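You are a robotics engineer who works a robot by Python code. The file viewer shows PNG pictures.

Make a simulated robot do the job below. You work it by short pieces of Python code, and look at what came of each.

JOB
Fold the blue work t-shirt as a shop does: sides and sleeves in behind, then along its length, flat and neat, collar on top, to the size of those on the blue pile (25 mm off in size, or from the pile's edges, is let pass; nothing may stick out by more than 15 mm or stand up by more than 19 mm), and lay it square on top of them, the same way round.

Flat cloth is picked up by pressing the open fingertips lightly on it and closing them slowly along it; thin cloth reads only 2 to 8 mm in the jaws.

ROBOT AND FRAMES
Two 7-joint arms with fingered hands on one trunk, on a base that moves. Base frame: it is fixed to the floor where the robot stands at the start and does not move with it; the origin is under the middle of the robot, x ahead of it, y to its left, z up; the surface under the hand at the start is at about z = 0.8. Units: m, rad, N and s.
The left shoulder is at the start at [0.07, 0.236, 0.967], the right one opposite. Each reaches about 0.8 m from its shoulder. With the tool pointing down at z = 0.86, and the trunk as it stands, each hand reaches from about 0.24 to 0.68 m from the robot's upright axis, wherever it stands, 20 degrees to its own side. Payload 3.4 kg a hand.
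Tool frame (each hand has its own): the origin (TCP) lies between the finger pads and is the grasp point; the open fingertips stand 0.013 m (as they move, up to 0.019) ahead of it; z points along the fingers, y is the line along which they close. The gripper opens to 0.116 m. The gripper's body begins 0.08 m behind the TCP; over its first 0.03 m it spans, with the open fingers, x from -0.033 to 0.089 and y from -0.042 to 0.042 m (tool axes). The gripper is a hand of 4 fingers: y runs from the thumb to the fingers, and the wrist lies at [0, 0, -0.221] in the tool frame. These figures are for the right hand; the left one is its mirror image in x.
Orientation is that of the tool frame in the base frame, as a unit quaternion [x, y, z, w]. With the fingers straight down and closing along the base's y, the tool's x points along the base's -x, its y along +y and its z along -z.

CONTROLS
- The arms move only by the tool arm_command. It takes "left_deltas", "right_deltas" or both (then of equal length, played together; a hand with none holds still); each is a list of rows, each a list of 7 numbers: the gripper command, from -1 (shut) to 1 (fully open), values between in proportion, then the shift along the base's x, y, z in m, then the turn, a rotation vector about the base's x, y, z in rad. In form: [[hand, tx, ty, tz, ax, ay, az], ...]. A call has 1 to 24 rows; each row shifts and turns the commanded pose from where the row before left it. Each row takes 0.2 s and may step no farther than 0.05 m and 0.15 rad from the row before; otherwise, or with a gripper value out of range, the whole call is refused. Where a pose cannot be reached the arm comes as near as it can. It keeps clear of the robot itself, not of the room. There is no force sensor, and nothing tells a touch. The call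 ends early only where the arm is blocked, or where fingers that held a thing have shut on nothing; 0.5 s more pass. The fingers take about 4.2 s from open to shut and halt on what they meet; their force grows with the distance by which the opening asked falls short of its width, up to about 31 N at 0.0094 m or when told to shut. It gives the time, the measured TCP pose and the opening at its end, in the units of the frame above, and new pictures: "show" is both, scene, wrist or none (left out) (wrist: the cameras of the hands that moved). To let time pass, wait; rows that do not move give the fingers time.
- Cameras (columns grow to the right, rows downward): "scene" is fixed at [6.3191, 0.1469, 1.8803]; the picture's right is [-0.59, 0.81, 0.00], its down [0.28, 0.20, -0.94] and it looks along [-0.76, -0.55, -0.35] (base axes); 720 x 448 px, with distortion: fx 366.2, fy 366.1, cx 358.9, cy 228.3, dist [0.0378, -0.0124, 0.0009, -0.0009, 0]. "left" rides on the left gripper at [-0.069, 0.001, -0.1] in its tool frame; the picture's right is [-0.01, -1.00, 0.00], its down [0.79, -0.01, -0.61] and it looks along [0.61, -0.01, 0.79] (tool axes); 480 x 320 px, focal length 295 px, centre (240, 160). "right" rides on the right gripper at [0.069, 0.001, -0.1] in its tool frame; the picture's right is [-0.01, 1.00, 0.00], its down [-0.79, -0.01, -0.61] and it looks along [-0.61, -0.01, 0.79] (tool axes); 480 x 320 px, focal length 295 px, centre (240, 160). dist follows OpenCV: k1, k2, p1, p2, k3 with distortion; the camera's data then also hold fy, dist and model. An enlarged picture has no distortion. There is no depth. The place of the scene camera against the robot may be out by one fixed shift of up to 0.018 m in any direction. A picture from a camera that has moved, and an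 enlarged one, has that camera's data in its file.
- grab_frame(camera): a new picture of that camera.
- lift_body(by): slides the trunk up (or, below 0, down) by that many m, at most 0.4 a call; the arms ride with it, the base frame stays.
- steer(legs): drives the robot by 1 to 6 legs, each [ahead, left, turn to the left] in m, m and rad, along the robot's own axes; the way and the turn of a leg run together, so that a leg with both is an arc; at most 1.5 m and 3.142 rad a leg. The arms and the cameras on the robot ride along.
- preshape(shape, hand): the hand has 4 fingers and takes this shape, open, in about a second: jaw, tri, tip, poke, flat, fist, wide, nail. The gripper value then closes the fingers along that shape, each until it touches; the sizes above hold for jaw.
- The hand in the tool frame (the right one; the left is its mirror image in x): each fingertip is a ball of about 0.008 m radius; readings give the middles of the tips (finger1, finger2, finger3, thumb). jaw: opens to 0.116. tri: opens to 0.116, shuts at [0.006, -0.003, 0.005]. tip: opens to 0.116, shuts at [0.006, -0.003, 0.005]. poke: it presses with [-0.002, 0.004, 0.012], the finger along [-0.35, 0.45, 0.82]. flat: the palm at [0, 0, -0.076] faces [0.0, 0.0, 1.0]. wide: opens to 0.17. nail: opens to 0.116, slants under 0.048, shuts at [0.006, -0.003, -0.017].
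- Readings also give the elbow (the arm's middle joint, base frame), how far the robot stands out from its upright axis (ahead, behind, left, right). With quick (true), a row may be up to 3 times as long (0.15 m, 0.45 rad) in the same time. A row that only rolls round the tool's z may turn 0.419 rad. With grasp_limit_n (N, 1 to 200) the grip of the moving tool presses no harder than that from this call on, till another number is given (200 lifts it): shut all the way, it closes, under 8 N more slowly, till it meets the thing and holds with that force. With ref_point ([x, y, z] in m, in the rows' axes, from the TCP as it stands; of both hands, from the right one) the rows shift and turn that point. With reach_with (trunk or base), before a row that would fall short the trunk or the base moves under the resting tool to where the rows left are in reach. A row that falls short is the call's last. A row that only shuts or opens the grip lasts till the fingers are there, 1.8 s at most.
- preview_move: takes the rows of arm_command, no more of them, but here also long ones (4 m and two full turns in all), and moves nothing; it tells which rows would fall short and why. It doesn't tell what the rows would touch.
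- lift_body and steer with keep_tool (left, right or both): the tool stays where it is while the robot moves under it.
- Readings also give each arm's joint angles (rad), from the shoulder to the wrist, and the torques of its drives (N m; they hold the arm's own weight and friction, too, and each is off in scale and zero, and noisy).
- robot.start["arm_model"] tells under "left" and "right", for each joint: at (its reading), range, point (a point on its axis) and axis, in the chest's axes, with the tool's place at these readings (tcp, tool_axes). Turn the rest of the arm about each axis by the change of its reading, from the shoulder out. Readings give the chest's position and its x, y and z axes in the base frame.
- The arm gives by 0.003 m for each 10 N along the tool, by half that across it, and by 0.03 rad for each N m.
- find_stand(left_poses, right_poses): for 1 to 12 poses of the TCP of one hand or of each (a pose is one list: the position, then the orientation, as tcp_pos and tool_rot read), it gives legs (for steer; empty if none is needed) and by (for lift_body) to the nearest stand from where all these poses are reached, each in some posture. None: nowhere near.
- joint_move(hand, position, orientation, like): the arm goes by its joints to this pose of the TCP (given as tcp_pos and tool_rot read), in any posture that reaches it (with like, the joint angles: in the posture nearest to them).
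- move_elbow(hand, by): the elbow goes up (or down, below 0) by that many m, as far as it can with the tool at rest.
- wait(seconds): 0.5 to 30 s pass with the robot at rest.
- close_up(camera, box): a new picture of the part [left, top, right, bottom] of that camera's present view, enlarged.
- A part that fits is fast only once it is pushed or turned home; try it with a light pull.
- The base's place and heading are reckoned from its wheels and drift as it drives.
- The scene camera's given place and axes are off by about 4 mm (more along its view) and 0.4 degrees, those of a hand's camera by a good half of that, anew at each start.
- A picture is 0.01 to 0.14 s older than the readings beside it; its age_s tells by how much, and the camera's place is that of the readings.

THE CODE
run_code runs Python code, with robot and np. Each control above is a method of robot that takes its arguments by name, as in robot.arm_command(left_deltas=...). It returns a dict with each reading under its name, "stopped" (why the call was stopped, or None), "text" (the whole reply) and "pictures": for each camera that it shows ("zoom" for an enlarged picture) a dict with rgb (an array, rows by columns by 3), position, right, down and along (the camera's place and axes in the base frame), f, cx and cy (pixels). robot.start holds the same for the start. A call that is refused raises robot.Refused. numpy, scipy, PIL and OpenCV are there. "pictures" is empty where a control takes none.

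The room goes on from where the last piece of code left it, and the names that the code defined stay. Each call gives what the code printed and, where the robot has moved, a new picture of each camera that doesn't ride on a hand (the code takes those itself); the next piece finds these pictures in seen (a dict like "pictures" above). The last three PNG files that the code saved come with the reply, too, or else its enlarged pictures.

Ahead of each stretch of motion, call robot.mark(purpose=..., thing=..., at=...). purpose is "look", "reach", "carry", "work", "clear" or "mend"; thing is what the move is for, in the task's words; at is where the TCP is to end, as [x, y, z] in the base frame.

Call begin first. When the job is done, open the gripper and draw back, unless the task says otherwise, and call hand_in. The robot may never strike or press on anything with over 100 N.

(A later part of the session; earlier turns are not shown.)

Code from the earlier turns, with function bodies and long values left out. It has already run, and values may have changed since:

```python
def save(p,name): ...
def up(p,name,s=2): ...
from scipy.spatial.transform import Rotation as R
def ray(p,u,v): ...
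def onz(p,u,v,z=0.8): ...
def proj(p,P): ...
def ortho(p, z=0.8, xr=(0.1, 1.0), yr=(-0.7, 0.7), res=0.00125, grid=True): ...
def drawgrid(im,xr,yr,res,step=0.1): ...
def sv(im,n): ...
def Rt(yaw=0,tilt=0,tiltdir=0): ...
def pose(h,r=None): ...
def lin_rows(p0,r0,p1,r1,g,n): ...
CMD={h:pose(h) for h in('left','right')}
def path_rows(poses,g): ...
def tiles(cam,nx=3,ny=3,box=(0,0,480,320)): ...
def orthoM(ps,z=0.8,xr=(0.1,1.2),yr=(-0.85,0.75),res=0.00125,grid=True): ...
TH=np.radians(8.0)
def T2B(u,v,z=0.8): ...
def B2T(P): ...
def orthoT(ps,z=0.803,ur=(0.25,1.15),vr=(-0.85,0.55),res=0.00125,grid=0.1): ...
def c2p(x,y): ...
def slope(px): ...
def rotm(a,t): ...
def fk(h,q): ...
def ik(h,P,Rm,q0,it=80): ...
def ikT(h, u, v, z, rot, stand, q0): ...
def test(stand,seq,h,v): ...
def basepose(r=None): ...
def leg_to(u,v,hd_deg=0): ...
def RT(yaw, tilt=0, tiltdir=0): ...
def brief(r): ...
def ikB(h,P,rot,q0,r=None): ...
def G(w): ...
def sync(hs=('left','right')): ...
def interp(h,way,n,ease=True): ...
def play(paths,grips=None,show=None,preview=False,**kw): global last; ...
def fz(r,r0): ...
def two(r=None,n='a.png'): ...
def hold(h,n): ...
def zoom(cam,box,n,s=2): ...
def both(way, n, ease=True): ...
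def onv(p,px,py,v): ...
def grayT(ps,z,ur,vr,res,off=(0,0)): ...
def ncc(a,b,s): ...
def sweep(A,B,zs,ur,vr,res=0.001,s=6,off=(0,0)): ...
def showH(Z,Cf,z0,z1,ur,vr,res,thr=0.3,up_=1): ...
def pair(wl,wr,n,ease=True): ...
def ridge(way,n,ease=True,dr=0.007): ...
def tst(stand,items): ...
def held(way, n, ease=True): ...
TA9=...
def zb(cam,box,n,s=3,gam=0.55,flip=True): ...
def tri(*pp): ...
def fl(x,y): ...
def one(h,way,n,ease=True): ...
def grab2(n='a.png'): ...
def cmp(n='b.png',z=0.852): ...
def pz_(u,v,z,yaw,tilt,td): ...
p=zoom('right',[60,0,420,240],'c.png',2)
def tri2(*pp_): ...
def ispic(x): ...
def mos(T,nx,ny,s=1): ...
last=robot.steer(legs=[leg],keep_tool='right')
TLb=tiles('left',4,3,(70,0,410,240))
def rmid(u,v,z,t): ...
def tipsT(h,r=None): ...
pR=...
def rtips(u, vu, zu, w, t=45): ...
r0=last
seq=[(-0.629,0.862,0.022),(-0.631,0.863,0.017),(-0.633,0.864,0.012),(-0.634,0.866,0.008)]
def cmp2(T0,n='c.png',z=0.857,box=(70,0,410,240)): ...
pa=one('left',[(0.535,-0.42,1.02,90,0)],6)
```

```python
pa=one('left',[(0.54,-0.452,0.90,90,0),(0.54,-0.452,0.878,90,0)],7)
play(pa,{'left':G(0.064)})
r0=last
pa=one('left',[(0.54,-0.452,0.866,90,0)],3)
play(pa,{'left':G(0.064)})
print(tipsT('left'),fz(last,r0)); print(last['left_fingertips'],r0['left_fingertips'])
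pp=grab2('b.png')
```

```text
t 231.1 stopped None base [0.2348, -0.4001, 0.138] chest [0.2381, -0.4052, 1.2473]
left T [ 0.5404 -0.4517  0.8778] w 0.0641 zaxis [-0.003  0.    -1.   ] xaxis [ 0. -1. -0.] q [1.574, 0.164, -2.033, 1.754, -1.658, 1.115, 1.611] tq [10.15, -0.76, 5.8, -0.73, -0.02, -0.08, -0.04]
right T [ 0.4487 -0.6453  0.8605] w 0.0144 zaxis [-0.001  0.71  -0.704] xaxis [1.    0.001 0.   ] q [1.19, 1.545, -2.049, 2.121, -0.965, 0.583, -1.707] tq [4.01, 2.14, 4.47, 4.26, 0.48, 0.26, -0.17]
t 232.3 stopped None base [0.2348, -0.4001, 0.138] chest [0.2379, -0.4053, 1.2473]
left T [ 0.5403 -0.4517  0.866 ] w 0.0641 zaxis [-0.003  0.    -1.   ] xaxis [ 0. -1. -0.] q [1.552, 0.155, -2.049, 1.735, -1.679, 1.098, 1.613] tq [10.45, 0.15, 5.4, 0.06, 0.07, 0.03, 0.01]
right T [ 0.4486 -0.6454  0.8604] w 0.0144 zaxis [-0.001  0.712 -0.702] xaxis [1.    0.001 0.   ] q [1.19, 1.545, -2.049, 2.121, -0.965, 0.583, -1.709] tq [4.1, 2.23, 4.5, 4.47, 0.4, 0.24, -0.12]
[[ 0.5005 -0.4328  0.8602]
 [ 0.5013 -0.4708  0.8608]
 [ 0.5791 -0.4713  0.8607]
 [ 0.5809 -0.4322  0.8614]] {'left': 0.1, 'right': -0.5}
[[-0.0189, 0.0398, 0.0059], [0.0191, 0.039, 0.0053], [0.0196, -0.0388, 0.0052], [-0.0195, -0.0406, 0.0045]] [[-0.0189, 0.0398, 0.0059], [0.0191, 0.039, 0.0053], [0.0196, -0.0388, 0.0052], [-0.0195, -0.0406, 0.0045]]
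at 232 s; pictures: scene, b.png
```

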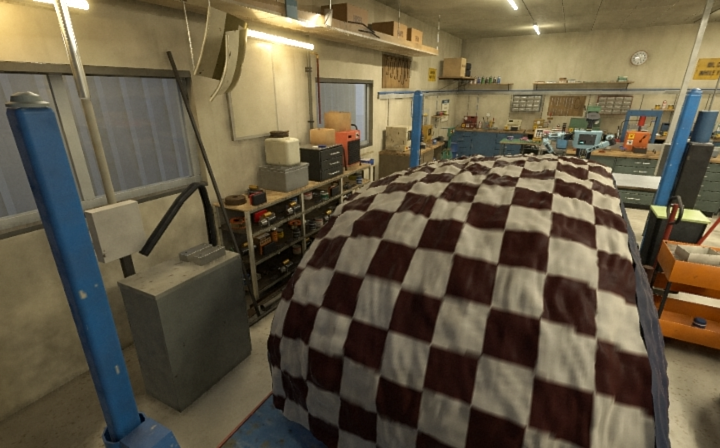

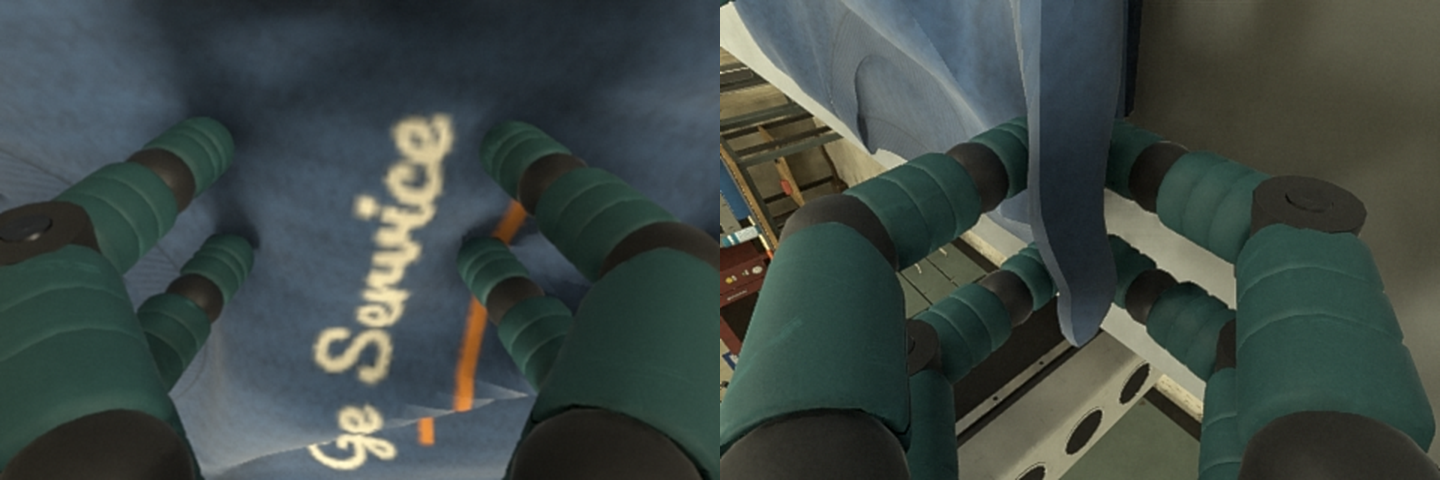

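```python
pA=robot.grab_frame(camera='left')['pictures']['left']
pa=one('left',[(0.54,-0.452,0.864,90,0)],2)
pa['right']=hold('right',2)
play(pa)
print(tipsT('left'),fz(last,r0))
pa=one('left',[(0.54,-0.438,0.864,90,0)],4)
pa['right']=interp('right',[rmid(0.449,-0.641,0.868,50)],4)
play(pa)
print(tipsT('left'),fz(last,r0))
pB=robot.grab_frame(camera='left')['pictures']['left']
sv(np.hstack([orthoT([x],0.856,(0.44,0.64),(-0.62,-0.38),0.0004,0.02) for x in(pA,pB)]),'a.png')
pp=grab2('b.png')
```

```text
t 233.2 stopped None base [0.2348, -0.4001, 0.138] chest [0.2378, -0.4053, 1.2473]
left T [ 0.5402 -0.452   0.8642] w 0.0641 zaxis [ 0. -0. -1.] xaxis [ 0. -1.  0.] q [1.546, 0.152, -2.051, 1.73, -1.682, 1.096, 1.613] tq [9.92, -0.61, 5.35, -0.72, 0.02, -0.02, -0.1]
right T [ 0.4486 -0.6453  0.8605] w 0.0144 zaxis [-0.001  0.712 -0.702] xaxis [1.    0.001 0.   ] q [1.19, 1.545, -2.049, 2.121, -0.965, 0.583, -1.709] tq [4.21, 2.45, 4.44, 4.41, 0.43, 0.24, -0.12]
[[ 0.5004 -0.4329  0.8602]
 [ 0.5012 -0.4711  0.8589]
 [ 0.5813 -0.4714  0.8603]
 [ 0.5807 -0.4325  0.8597]] {'left': 1.2, 'right': -0.5}
t 234.3 stopped None base [0.2348, -0.4001, 0.138] chest [0.2379, -0.4055, 1.2473]
left T [ 0.5398 -0.4386  0.864 ] w 0.0641 zaxis [-0.    -0.003 -1.   ] xaxis [-0.002 -1.     0.003] q [1.557, 0.197, -2.063, 1.773, -1.696, 1.087, 1.611] tq [10.24, 0.87, 4.98, 0.01, 0.19, 0.28, 0.0]
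right T [ 0.4494 -0.6445  0.8709] w 0.014 zaxis [-0.003  0.765 -0.644] xaxis [1.    0.004 0.   ] q [1.18, 1.557, -2.04, 2.093, -0.792, 0.627, -1.871] tq [3.61, 3.07, 4.66, 3.99, 0.54, 0.47, -0.17]
[[ 0.5002 -0.4194  0.86  ]
 [ 0.5008 -0.4576  0.8588]
 [ 0.5795 -0.4574  0.8592]
 [ 0.5805 -0.4192  0.8594]] {'left': 1.2, 'right': 0.8}
at 234 s; pictures: scene, a.png, b.png
```

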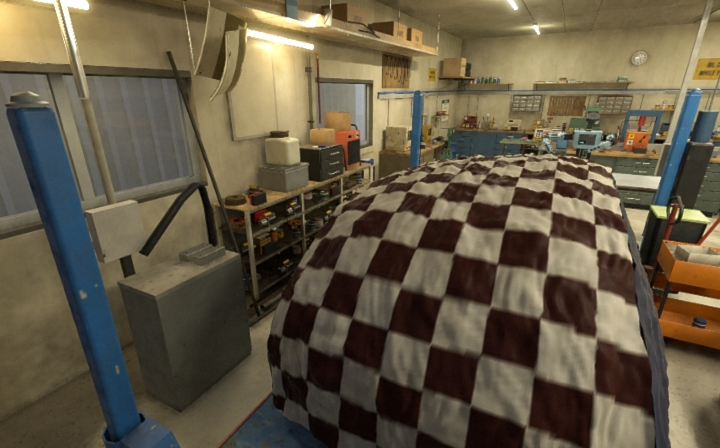

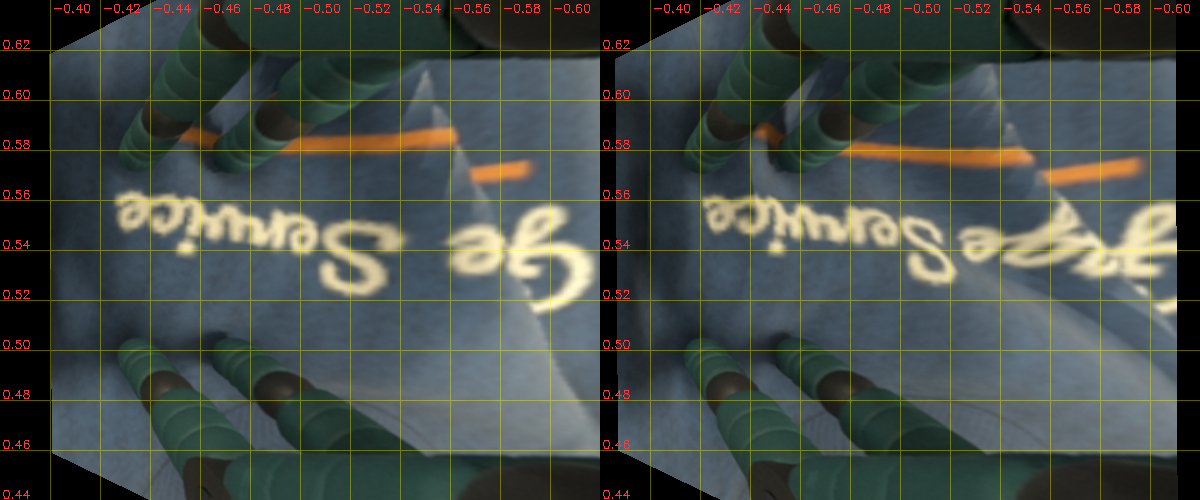

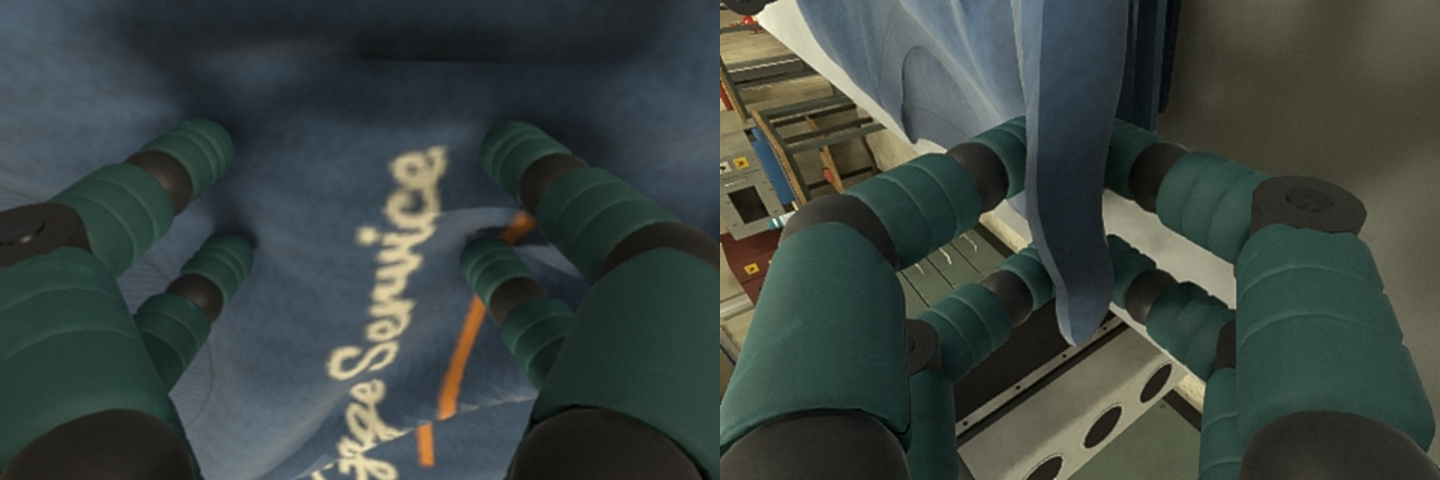

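```python
pa=one('left',[(0.54,-0.437,0.8628,90,0),(0.543,-0.415,0.8628,90,0)],8,ease=False)
pa['right']=[CMD['right']]+interp('right',[rmid(0.452,-0.622,0.868,50)],7,ease=False)
play(pa)
print(tipsT('left'),tipsT('right'),fz(last,r0))
pC=robot.grab_frame(camera='left')['pictures']['left']
sv(np.hstack([orthoT([x],0.856,(0.44,0.64),(-0.60,-0.36),0.0004,0.02) for x in(pB,pC)]),'a.png')
pp=grab2('b.png')
```

```text
t 236.7 stopped None base [0.2348, -0.4001, 0.138] chest [0.2378, -0.4056, 1.2473]
left T [ 0.5431 -0.4156  0.8634] w 0.0634 zaxis [-0.003  0.    -1.   ] xaxis [ 0. -1. -0.] q [1.571, 0.271, -2.082, 1.82, -1.71, 1.073, 1.587] tq [10.51, 1.03, 5.06, -0.08, -0.08, 0.29, 0.03]
right T [ 0.4512 -0.626   0.8716] w 0.014 zaxis [-0.002  0.767 -0.642] xaxis [ 1.     0.002 -0.   ] q [1.175, 1.517, -2.037, 2.121, -0.834, 0.576, -1.803] tq [4.32, 1.76, 4.54, 4.71, 0.61, 0.18, -0.18]
[[ 0.5034 -0.3966  0.8595]
 [ 0.5031 -0.4349  0.8589]
 [ 0.5828 -0.4343  0.8585]
 [ 0.5828 -0.3969  0.8594]] [[ 0.4695 -0.6289  0.8659]
 [ 0.4319 -0.6297  0.8643]
 [ 0.4322 -0.6197  0.8759]
 [ 0.47   -0.6174  0.8789]] {'left': 0.5, 'right': -1.4}
at 237 s; pictures: scene, a.png, b.png
```

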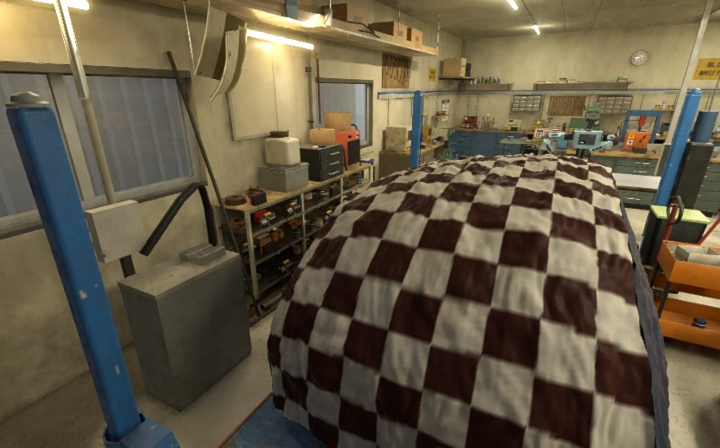

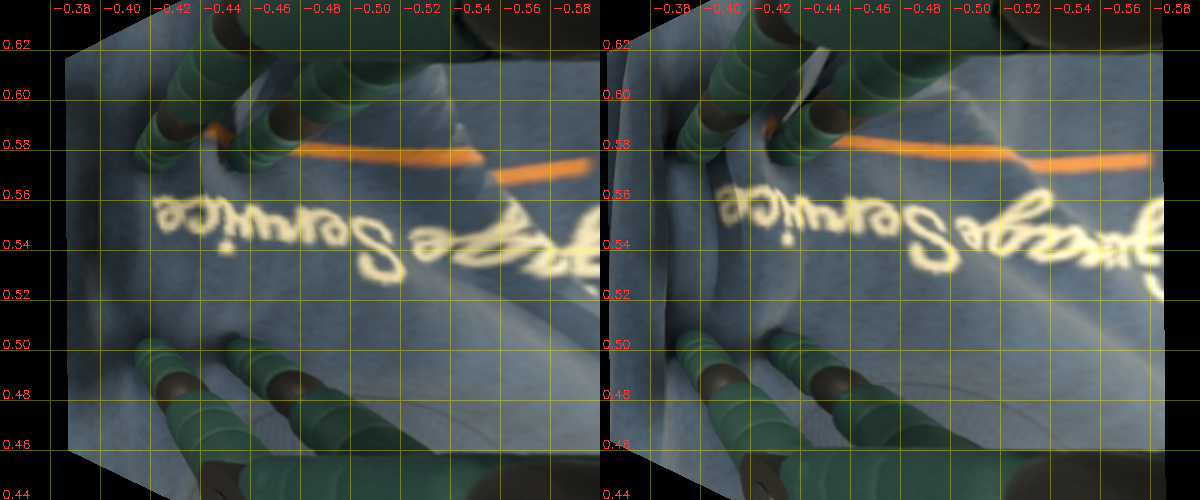

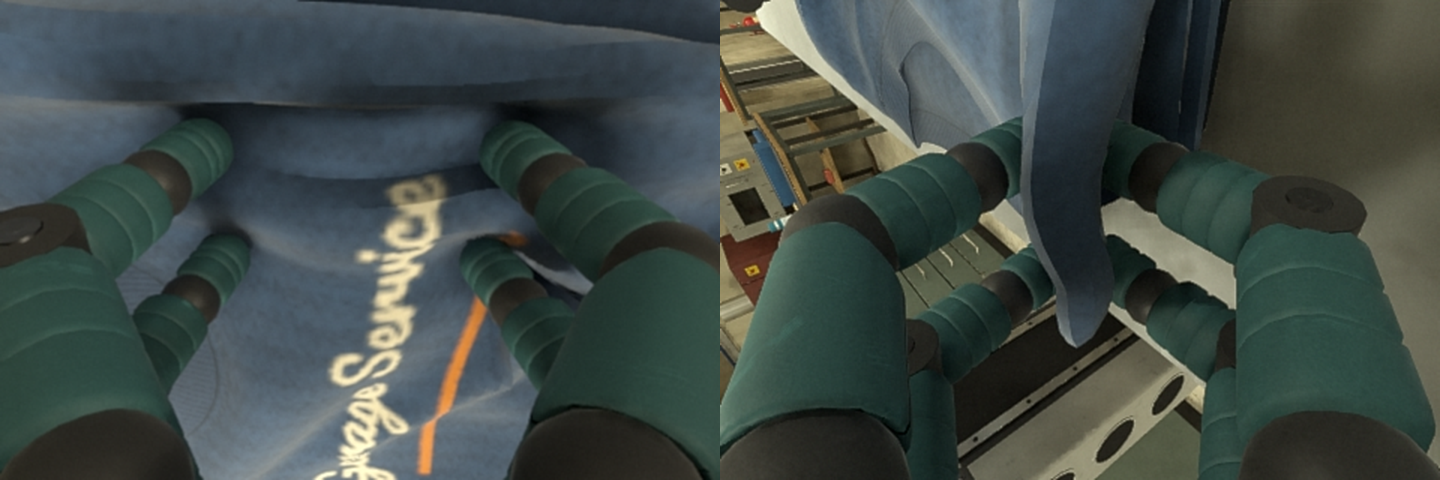

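```python
pa=one('left',[(0.546,-0.395,0.8628,90,0)],7,ease=False)
pa['right']=interp('right',[rmid(0.455,-0.603,0.868,50)],7,ease=False)
play(pa)
print(tipsT('left'),tipsT('right'),fz(last,r0))
pD=robot.grab_frame(camera='left')['pictures']['left']
sv(np.hstack([orthoT([x],0.858,(0.44,0.64),(-0.58,-0.32),0.0004,0.02) for x in(pC,pD)]),'a.png')
pp=grab2('b.png'); pR4=zoom('right',[180,0,420,160],'c.png',2)
```

```text
t 239.7 stopped None base [0.2348, -0.4001, 0.138] chest [0.2379, -0.4055, 1.2473]
left T [ 0.5465 -0.3955  0.8634] w 0.0634 zaxis [-0.003  0.    -1.   ] xaxis [ 0. -1. -0.] q [1.583, 0.335, -2.1, 1.859, -1.723, 1.065, 1.56] tq [10.07, 0.47, 4.9, -0.1, 0.05, 0.36, -0.03]
right T [ 0.4543 -0.6068  0.8712] w 0.014 zaxis [-0.002  0.765 -0.644] xaxis [ 1.     0.002 -0.   ] q [1.171, 1.468, -2.033, 2.14, -0.881, 0.524, -1.724] tq [5.44, 2.2, 4.59, 5.44, 0.39, 0.16, -0.11]
[[ 0.5068 -0.3764  0.8595]
 [ 0.5063 -0.414   0.8588]
 [ 0.5862 -0.4142  0.8585]
 [ 0.5862 -0.3768  0.8594]] [[ 0.4726 -0.6097  0.8655]
 [ 0.435  -0.6106  0.8639]
 [ 0.4353 -0.6005  0.8755]
 [ 0.4731 -0.5983  0.8785]] {'left': 1.5, 'right': -4.1}
at 241 s; pictures: scene, a.png, b.png, c.png
```

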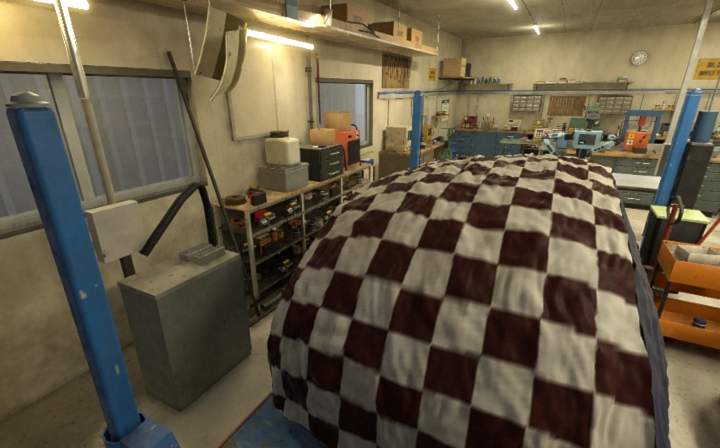

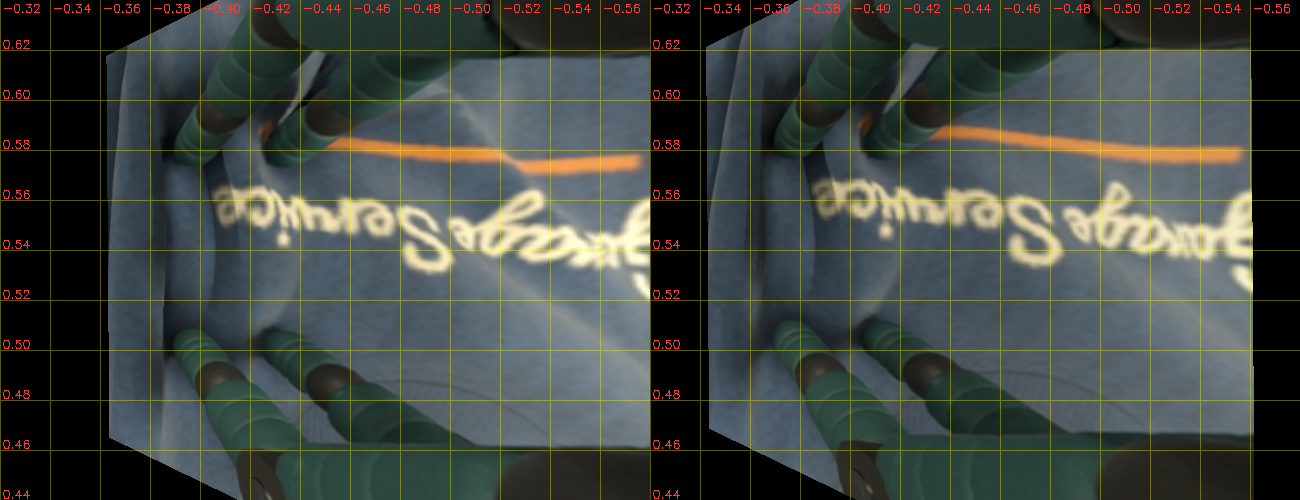

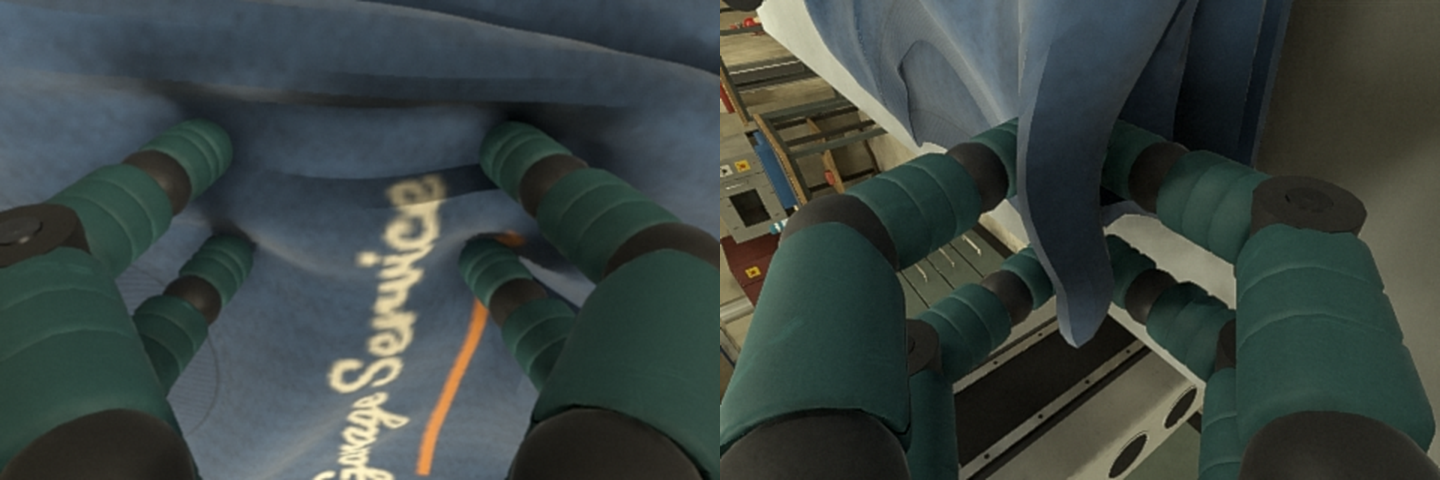

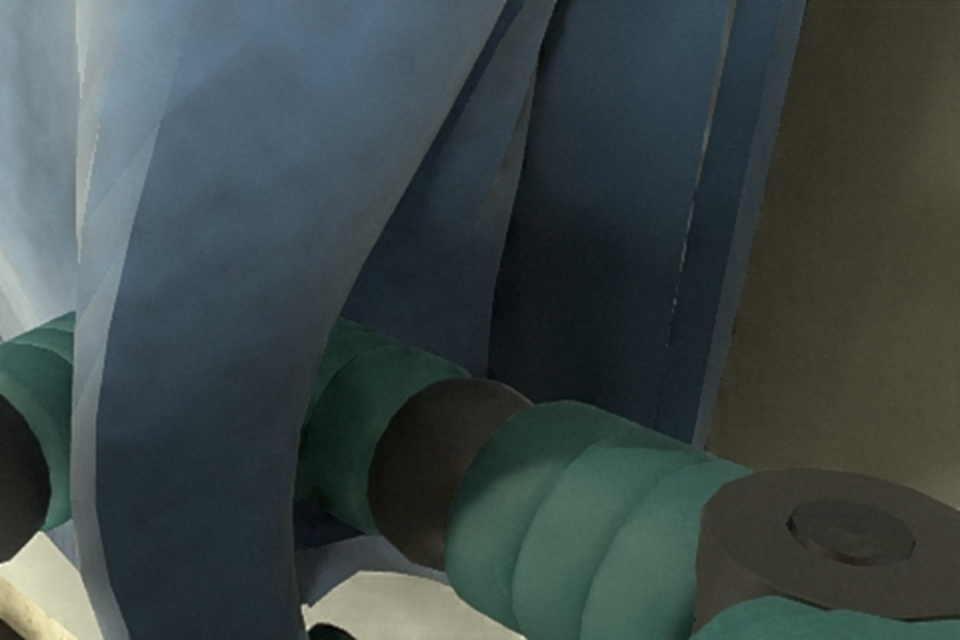

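```python
robot.mark(purpose='mend',thing='blue work t-shirt',at=T2B(0.70,-0.385,0.88).tolist())
pa=one('left',[(0.546,-0.395,0.90,90,0),(0.60,-0.345,1.08,90,0)],9)
play(pa,{'left':[G(0.064)]*2+[1]*7})
TLd=tiles('left',4,3,(70,0,410,260))
sv(np.hstack([orthoT(t,0.857,(0.36,0.80),(-0.71,-0.31),0.0006,0.05) for t in(TA9,TLd)]),'a.png')
pp=grab2('b.png')
```

```text
t 243.0 stopped None base [0.2348, -0.4001, 0.138] chest [0.2379, -0.4047, 1.2478]
left T [ 0.6003 -0.3444  1.0797] w 0.1159 zaxis [-0.002 -0.001 -1.   ] xaxis [ 0.    -1.     0.001] q [1.963, 0.595, -1.833, 1.895, -1.272, 1.436, 1.239] tq [11.21, -0.79, 6.44, -2.47, 0.07, 0.06, -0.03]
right T [ 0.4543 -0.6064  0.8713] w 0.014 zaxis [-0.002  0.765 -0.644] xaxis [ 1.     0.002 -0.   ] q [1.169, 1.466, -2.035, 2.138, -0.88, 0.522, -1.73] tq [5.25, 2.5, 4.52, 5.26, 0.45, 0.18, -0.13]
at 244 s; pictures: scene, a.png, b.png
```

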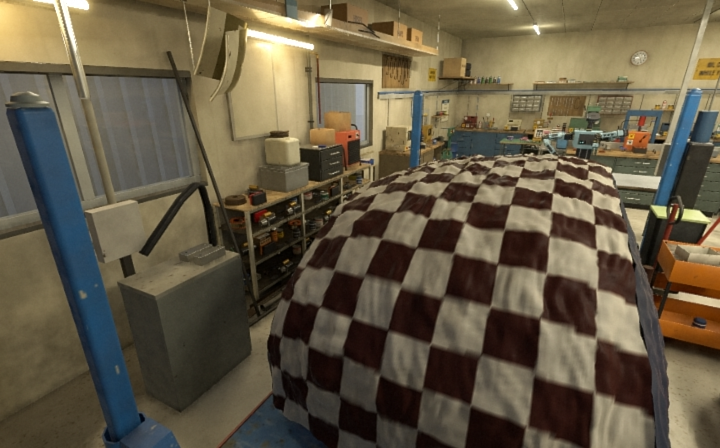

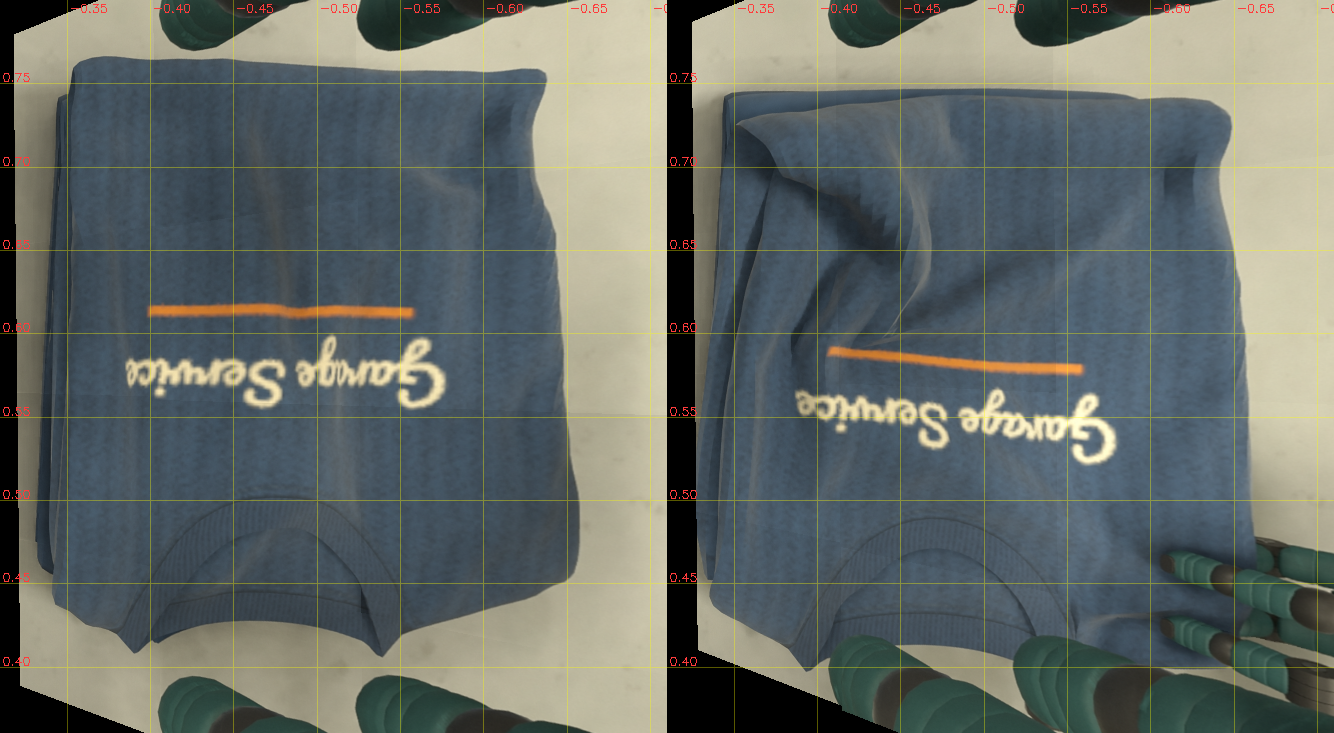

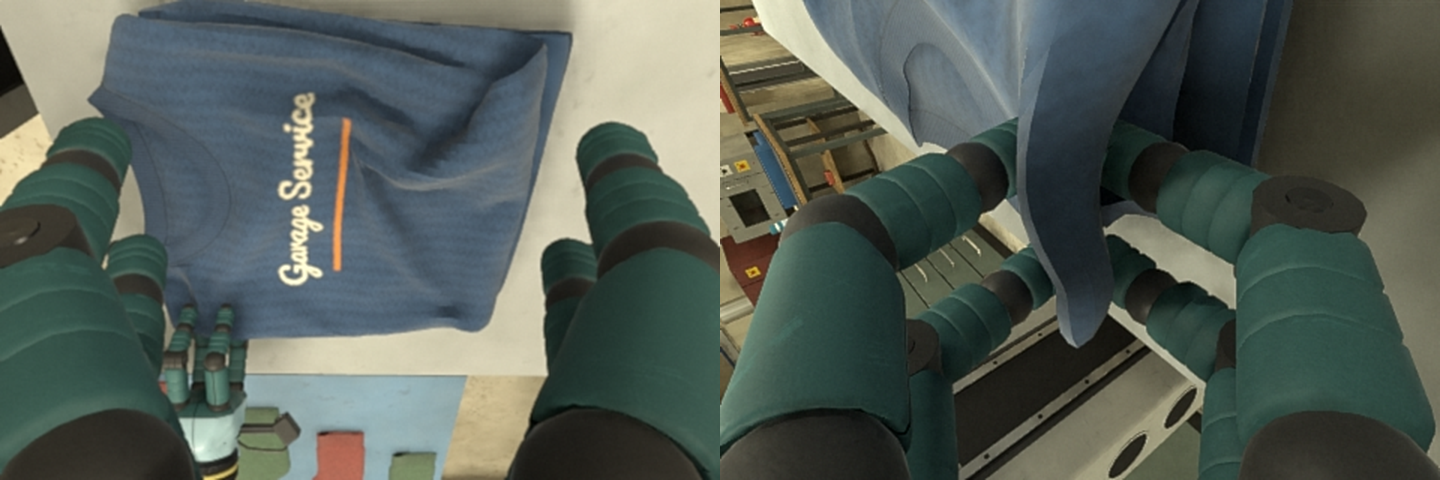

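```python
pa=one('left',[(0.665,-0.305,1.05,90,0)],5)
play(pa,{'left':1})
TLe=tiles('left',4,3,(40,0,380,260))
ur=(0.42,0.78); vr=(-0.68,-0.30)
zs=np.arange(0.825,0.915,0.0015)
Z,Cf=sweep(TLd,TLe,zs,ur,vr,0.001,5,(0.0,0.0))
sv(showH(Z,Cf,0.83,0.91,ur,vr,0.001,0.3,2),'a.png')
sv(np.hstack([orthoT(TLe,0.85,(0.40,0.80),(-0.50,-0.28),0.0005,0.02),orthoT(TLe,0.875,(0.40,0.80),(-0.50,-0.28),0.0005,0.02),orthoT(TLd,0.875,(0.40,0.80),(-0.50,-0.28),0.0005,0.02)]),'b.png')
pp=grab2('c.png')
```

```text
t 247.1 stopped None base [0.2348, -0.4001, 0.138] chest [0.2382, -0.4045, 1.2478]
left T [ 0.6652 -0.3039  1.0497] w 0.1159 zaxis [-0.003  0.    -1.   ] xaxis [ 0. -1. -0.] q [1.873, 0.609, -1.876, 1.672, -1.335, 1.421, 1.007] tq [11.59, 0.08, 6.28, -2.03, 0.0, -0.05, 0.01]
right T [ 0.4543 -0.6064  0.8713] w 0.014 zaxis [-0.002  0.765 -0.644] xaxis [ 1.     0.002 -0.   ] q [1.169, 1.468, -2.035, 2.14, -0.88, 0.522, -1.73] tq [4.88, 2.31, 4.67, 5.16, 0.53, 0.18, -0.16]
at 247 s; pictures: scene, a.png, b.png, c.png
```

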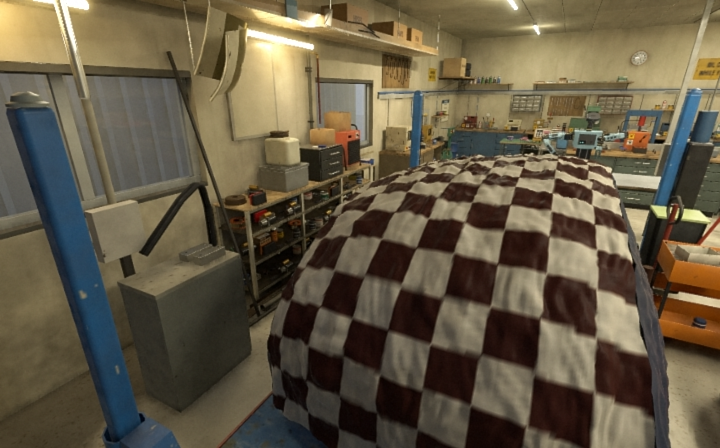

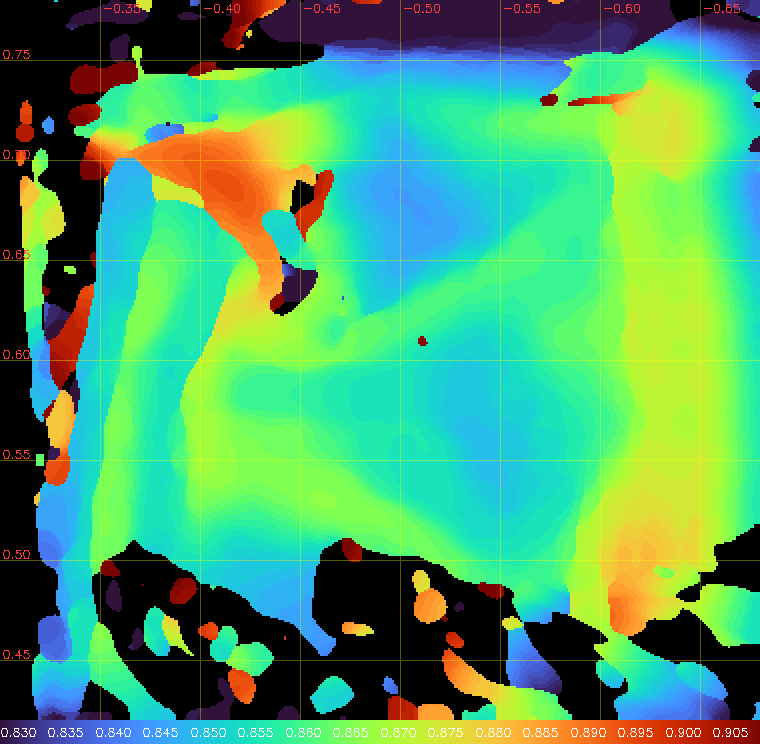

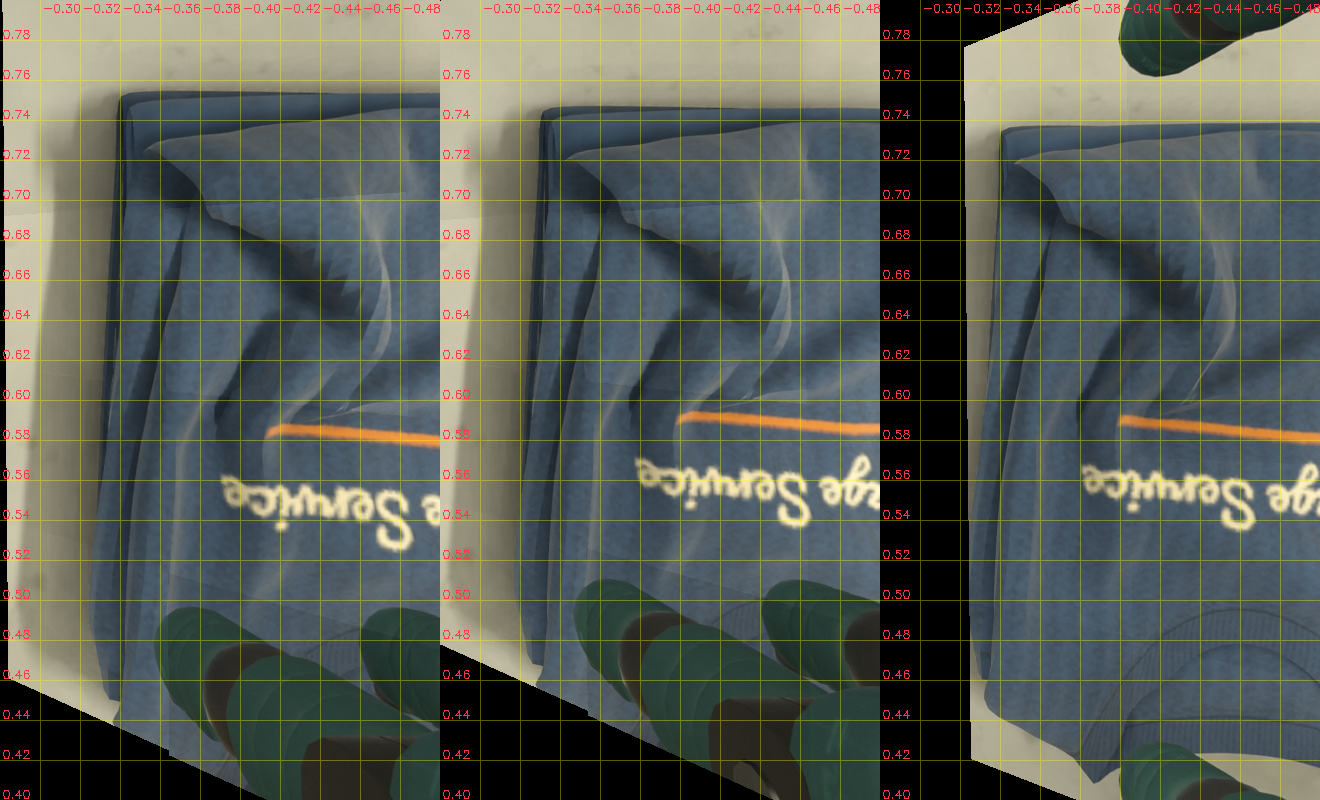

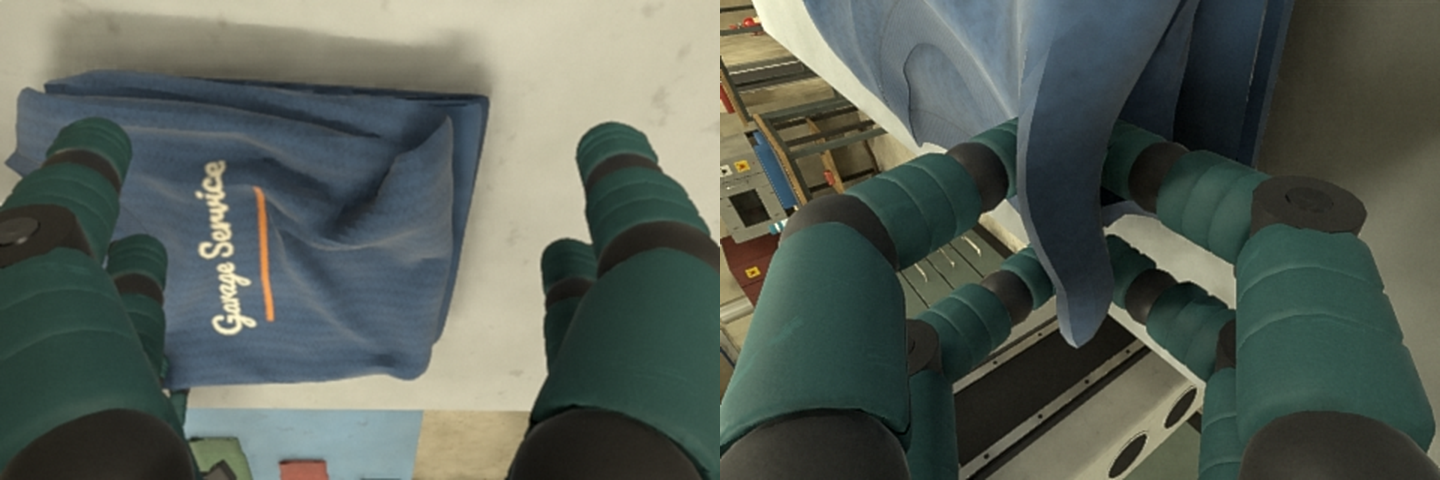

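```python
pa=one('left',[(0.727,-0.397,0.93,90,0),(0.727,-0.397,0.8635,90,0)],12)
robot.mark(purpose='mend',thing='blue work t-shirt',at=T2B(0.727,-0.397,0.8635).tolist())
pv=one('left',[(0.727,-0.397,0.93,90,0),(0.727,-0.397,0.8635,90,0),(0.775,-0.39,0.87,90,0)],12)
if play(pv,{'left':G(0.042)},preview=True):
    play(pa,{'left':G(0.042)})
    print(tipsT('left'),fz(last,r0))
    pp=grab2('a.png')
```

```text
every row is in reach
t 250.3 stopped None base [0.2348, -0.4001, 0.138] chest [0.2382, -0.4054, 1.2478]
left T [ 0.7272 -0.3968  0.8636] w 0.0418 zaxis [-0.003  0.    -1.   ] xaxis [ 0. -1. -0.] q [1.429, 0.077, -1.946, 0.92, -1.447, 1.18, 0.846] tq [12.65, -0.79, 4.41, -1.6, -0.01, 0.01, -0.04]
right T [ 0.4542 -0.6068  0.8712] w 0.014 zaxis [-0.002  0.765 -0.644] xaxis [ 1.     0.002 -0.   ] q [1.169, 1.466, -2.035, 2.14, -0.881, 0.522, -1.728] tq [5.17, 1.67, 4.7, 5.17, 0.48, 0.18, -0.14]
[[ 0.6977 -0.3777  0.8587]
 [ 0.6978 -0.4158  0.86  ]
 [ 0.7553 -0.4155  0.858 ]
 [ 0.7551 -0.378   0.8581]] {'left': -3.2, 'right': -3.5}
at 250 s; pictures: scene, a.png
```

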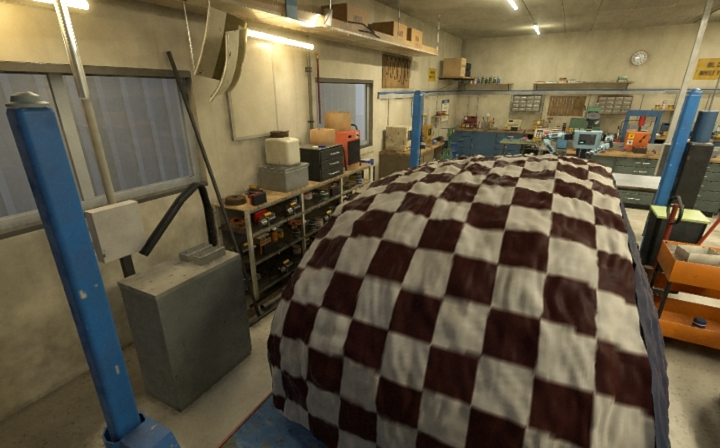

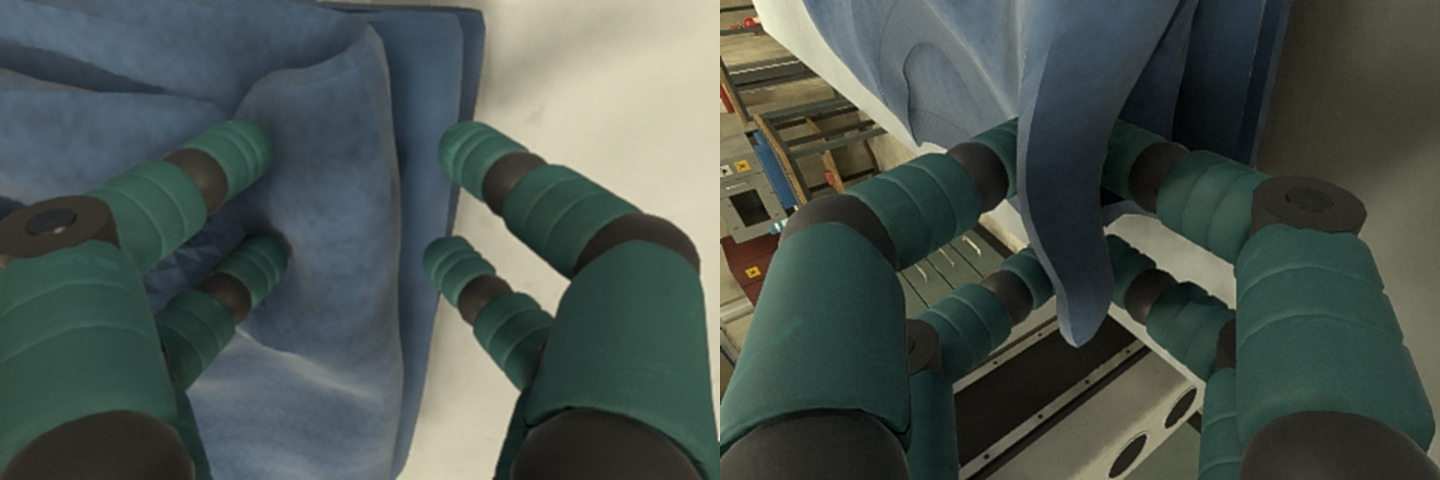

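```python
pA=robot.grab_frame(camera='left')['pictures']['left']
pa=one('left',[(0.757,-0.392,0.864,90,0)],8,ease=False)
pa['right']=interp('right',[rmid(0.467,-0.603,0.868,50)],8,ease=False)
play(pa)
print(tipsT('left'),fz(last,r0))
pB=robot.grab_frame(camera='left')['pictures']['left']
sv(np.hstack([orthoT([x],0.858,(0.62,0.82),(-0.56,-0.32),0.0004,0.02) for x in(pA,pB)]),'a.png')
pp=grab2('b.png')
```

```text
t 253.0 stopped None base [0.2348, -0.4001, 0.138] chest [0.2383, -0.4056, 1.2478]
left T [ 0.7567 -0.3921  0.864 ] w 0.0418 zaxis [-0.006  0.    -1.   ] xaxis [ 0. -1. -0.] q [1.377, -0.042, -1.911, 0.618, -1.408, 1.223, 0.665] tq [13.58, -0.62, 3.3, -2.37, -0.2, -0.14, -0.07]
right T [ 0.4667 -0.607   0.8708] w 0.014 zaxis [-0.002  0.767 -0.642] xaxis [ 1.     0.002 -0.   ] q [1.176, 1.436, -2.016, 2.105, -0.86, 0.538, -1.723] tq [5.32, 2.08, 4.96, 5.08, 0.43, -0.03, -0.11]
[[ 0.7294 -0.3729  0.8599]
 [ 0.7273 -0.4111  0.8605]
 [ 0.7848 -0.4109  0.8583]
 [ 0.7847 -0.3734  0.8584]] {'left': -4.8, 'right': -3.8}
at 253 s; pictures: scene, a.png, b.png
```

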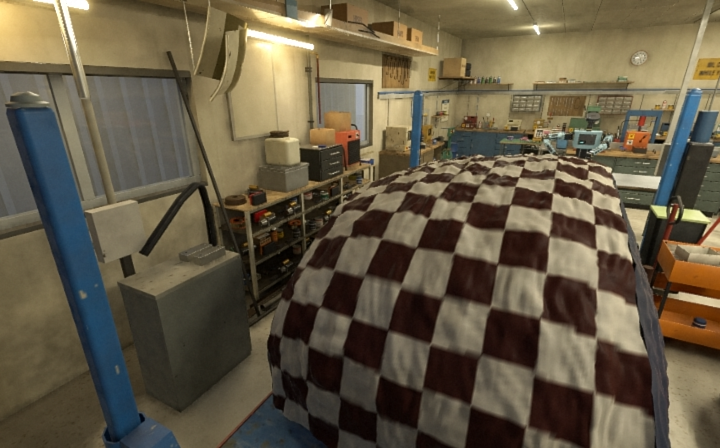

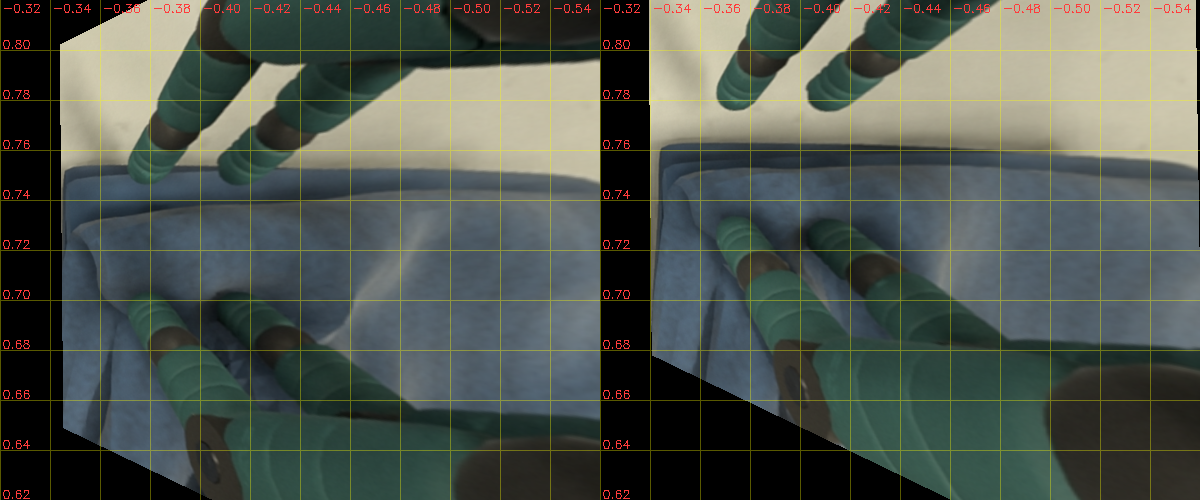

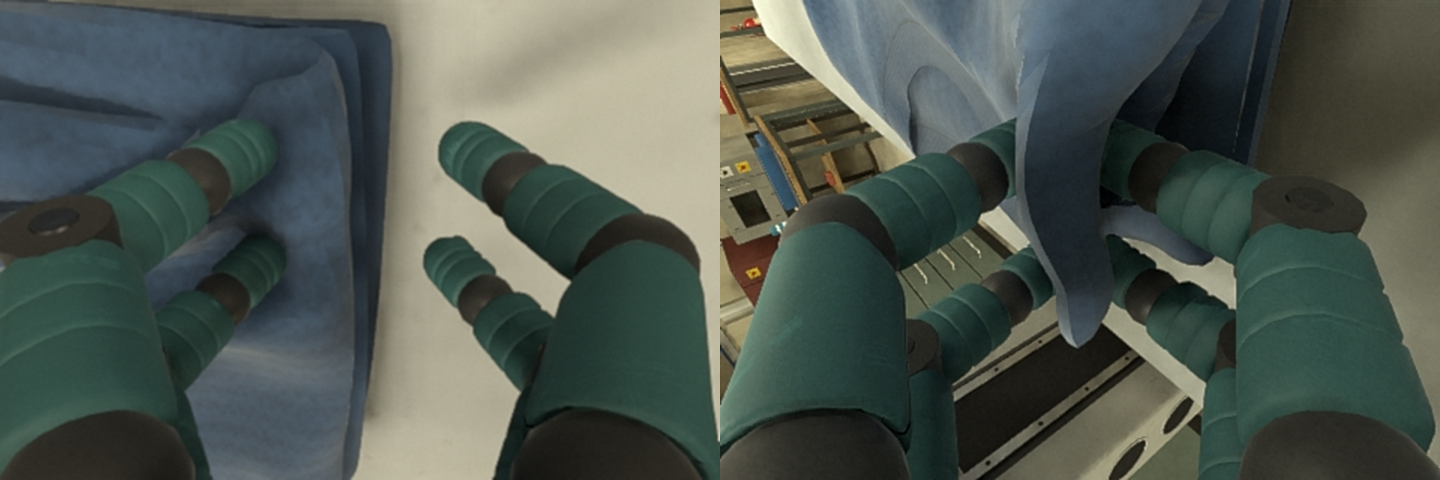

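```python
print((R.from_euler('z',-TH)*RT(90,10,0)).as_matrix().round(3))
pa=one('left',[(0.7727,-0.389,0.869,90,10)],6,ease=False)
if play(pa,preview=True):
    play(pa)
    print(tipsT('left'))
    pC=robot.grab_frame(camera='left')['pictures']['left']
    sv(np.hstack([orthoT([x],0.858,(0.62,0.82),(-0.56,-0.32),0.0004,0.02) for x in(pB,pC)]),'a.png')
    pp=grab2('b.png')
```

```text
[[-0.    -0.985  0.174]
 [-1.     0.     0.   ]
 [-0.    -0.174 -0.985]]
every row is in reach
t 256.0 stopped None base [0.2348, -0.4001, 0.138] chest [0.2382, -0.4053, 1.2478]
left T [ 0.7736 -0.3884  0.8687] w 0.0421 zaxis [ 0.174  0.    -0.985] xaxis [-0.002 -1.    -0.001] q [1.447, 0.073, -1.981, 0.89, -1.545, 1.051, 0.873] tq [14.15, -0.7, 3.94, -1.72, -0.26, -0.23, 0.04]
right T [ 0.4669 -0.6069  0.8713] w 0.014 zaxis [-0.002  0.765 -0.644] xaxis [ 1.     0.002 -0.   ] q [1.176, 1.438, -2.016, 2.105, -0.86, 0.538, -1.723] tq [5.54, 2.11, 4.9, 4.91, 0.46, 0.08, -0.14]
[[ 0.7451 -0.3703  0.8593]
 [ 0.7452 -0.4074  0.8599]
 [ 0.8022 -0.4073  0.8682]
 [ 0.8021 -0.3698  0.8683]]
at 256 s; pictures: scene, a.png, b.png
```

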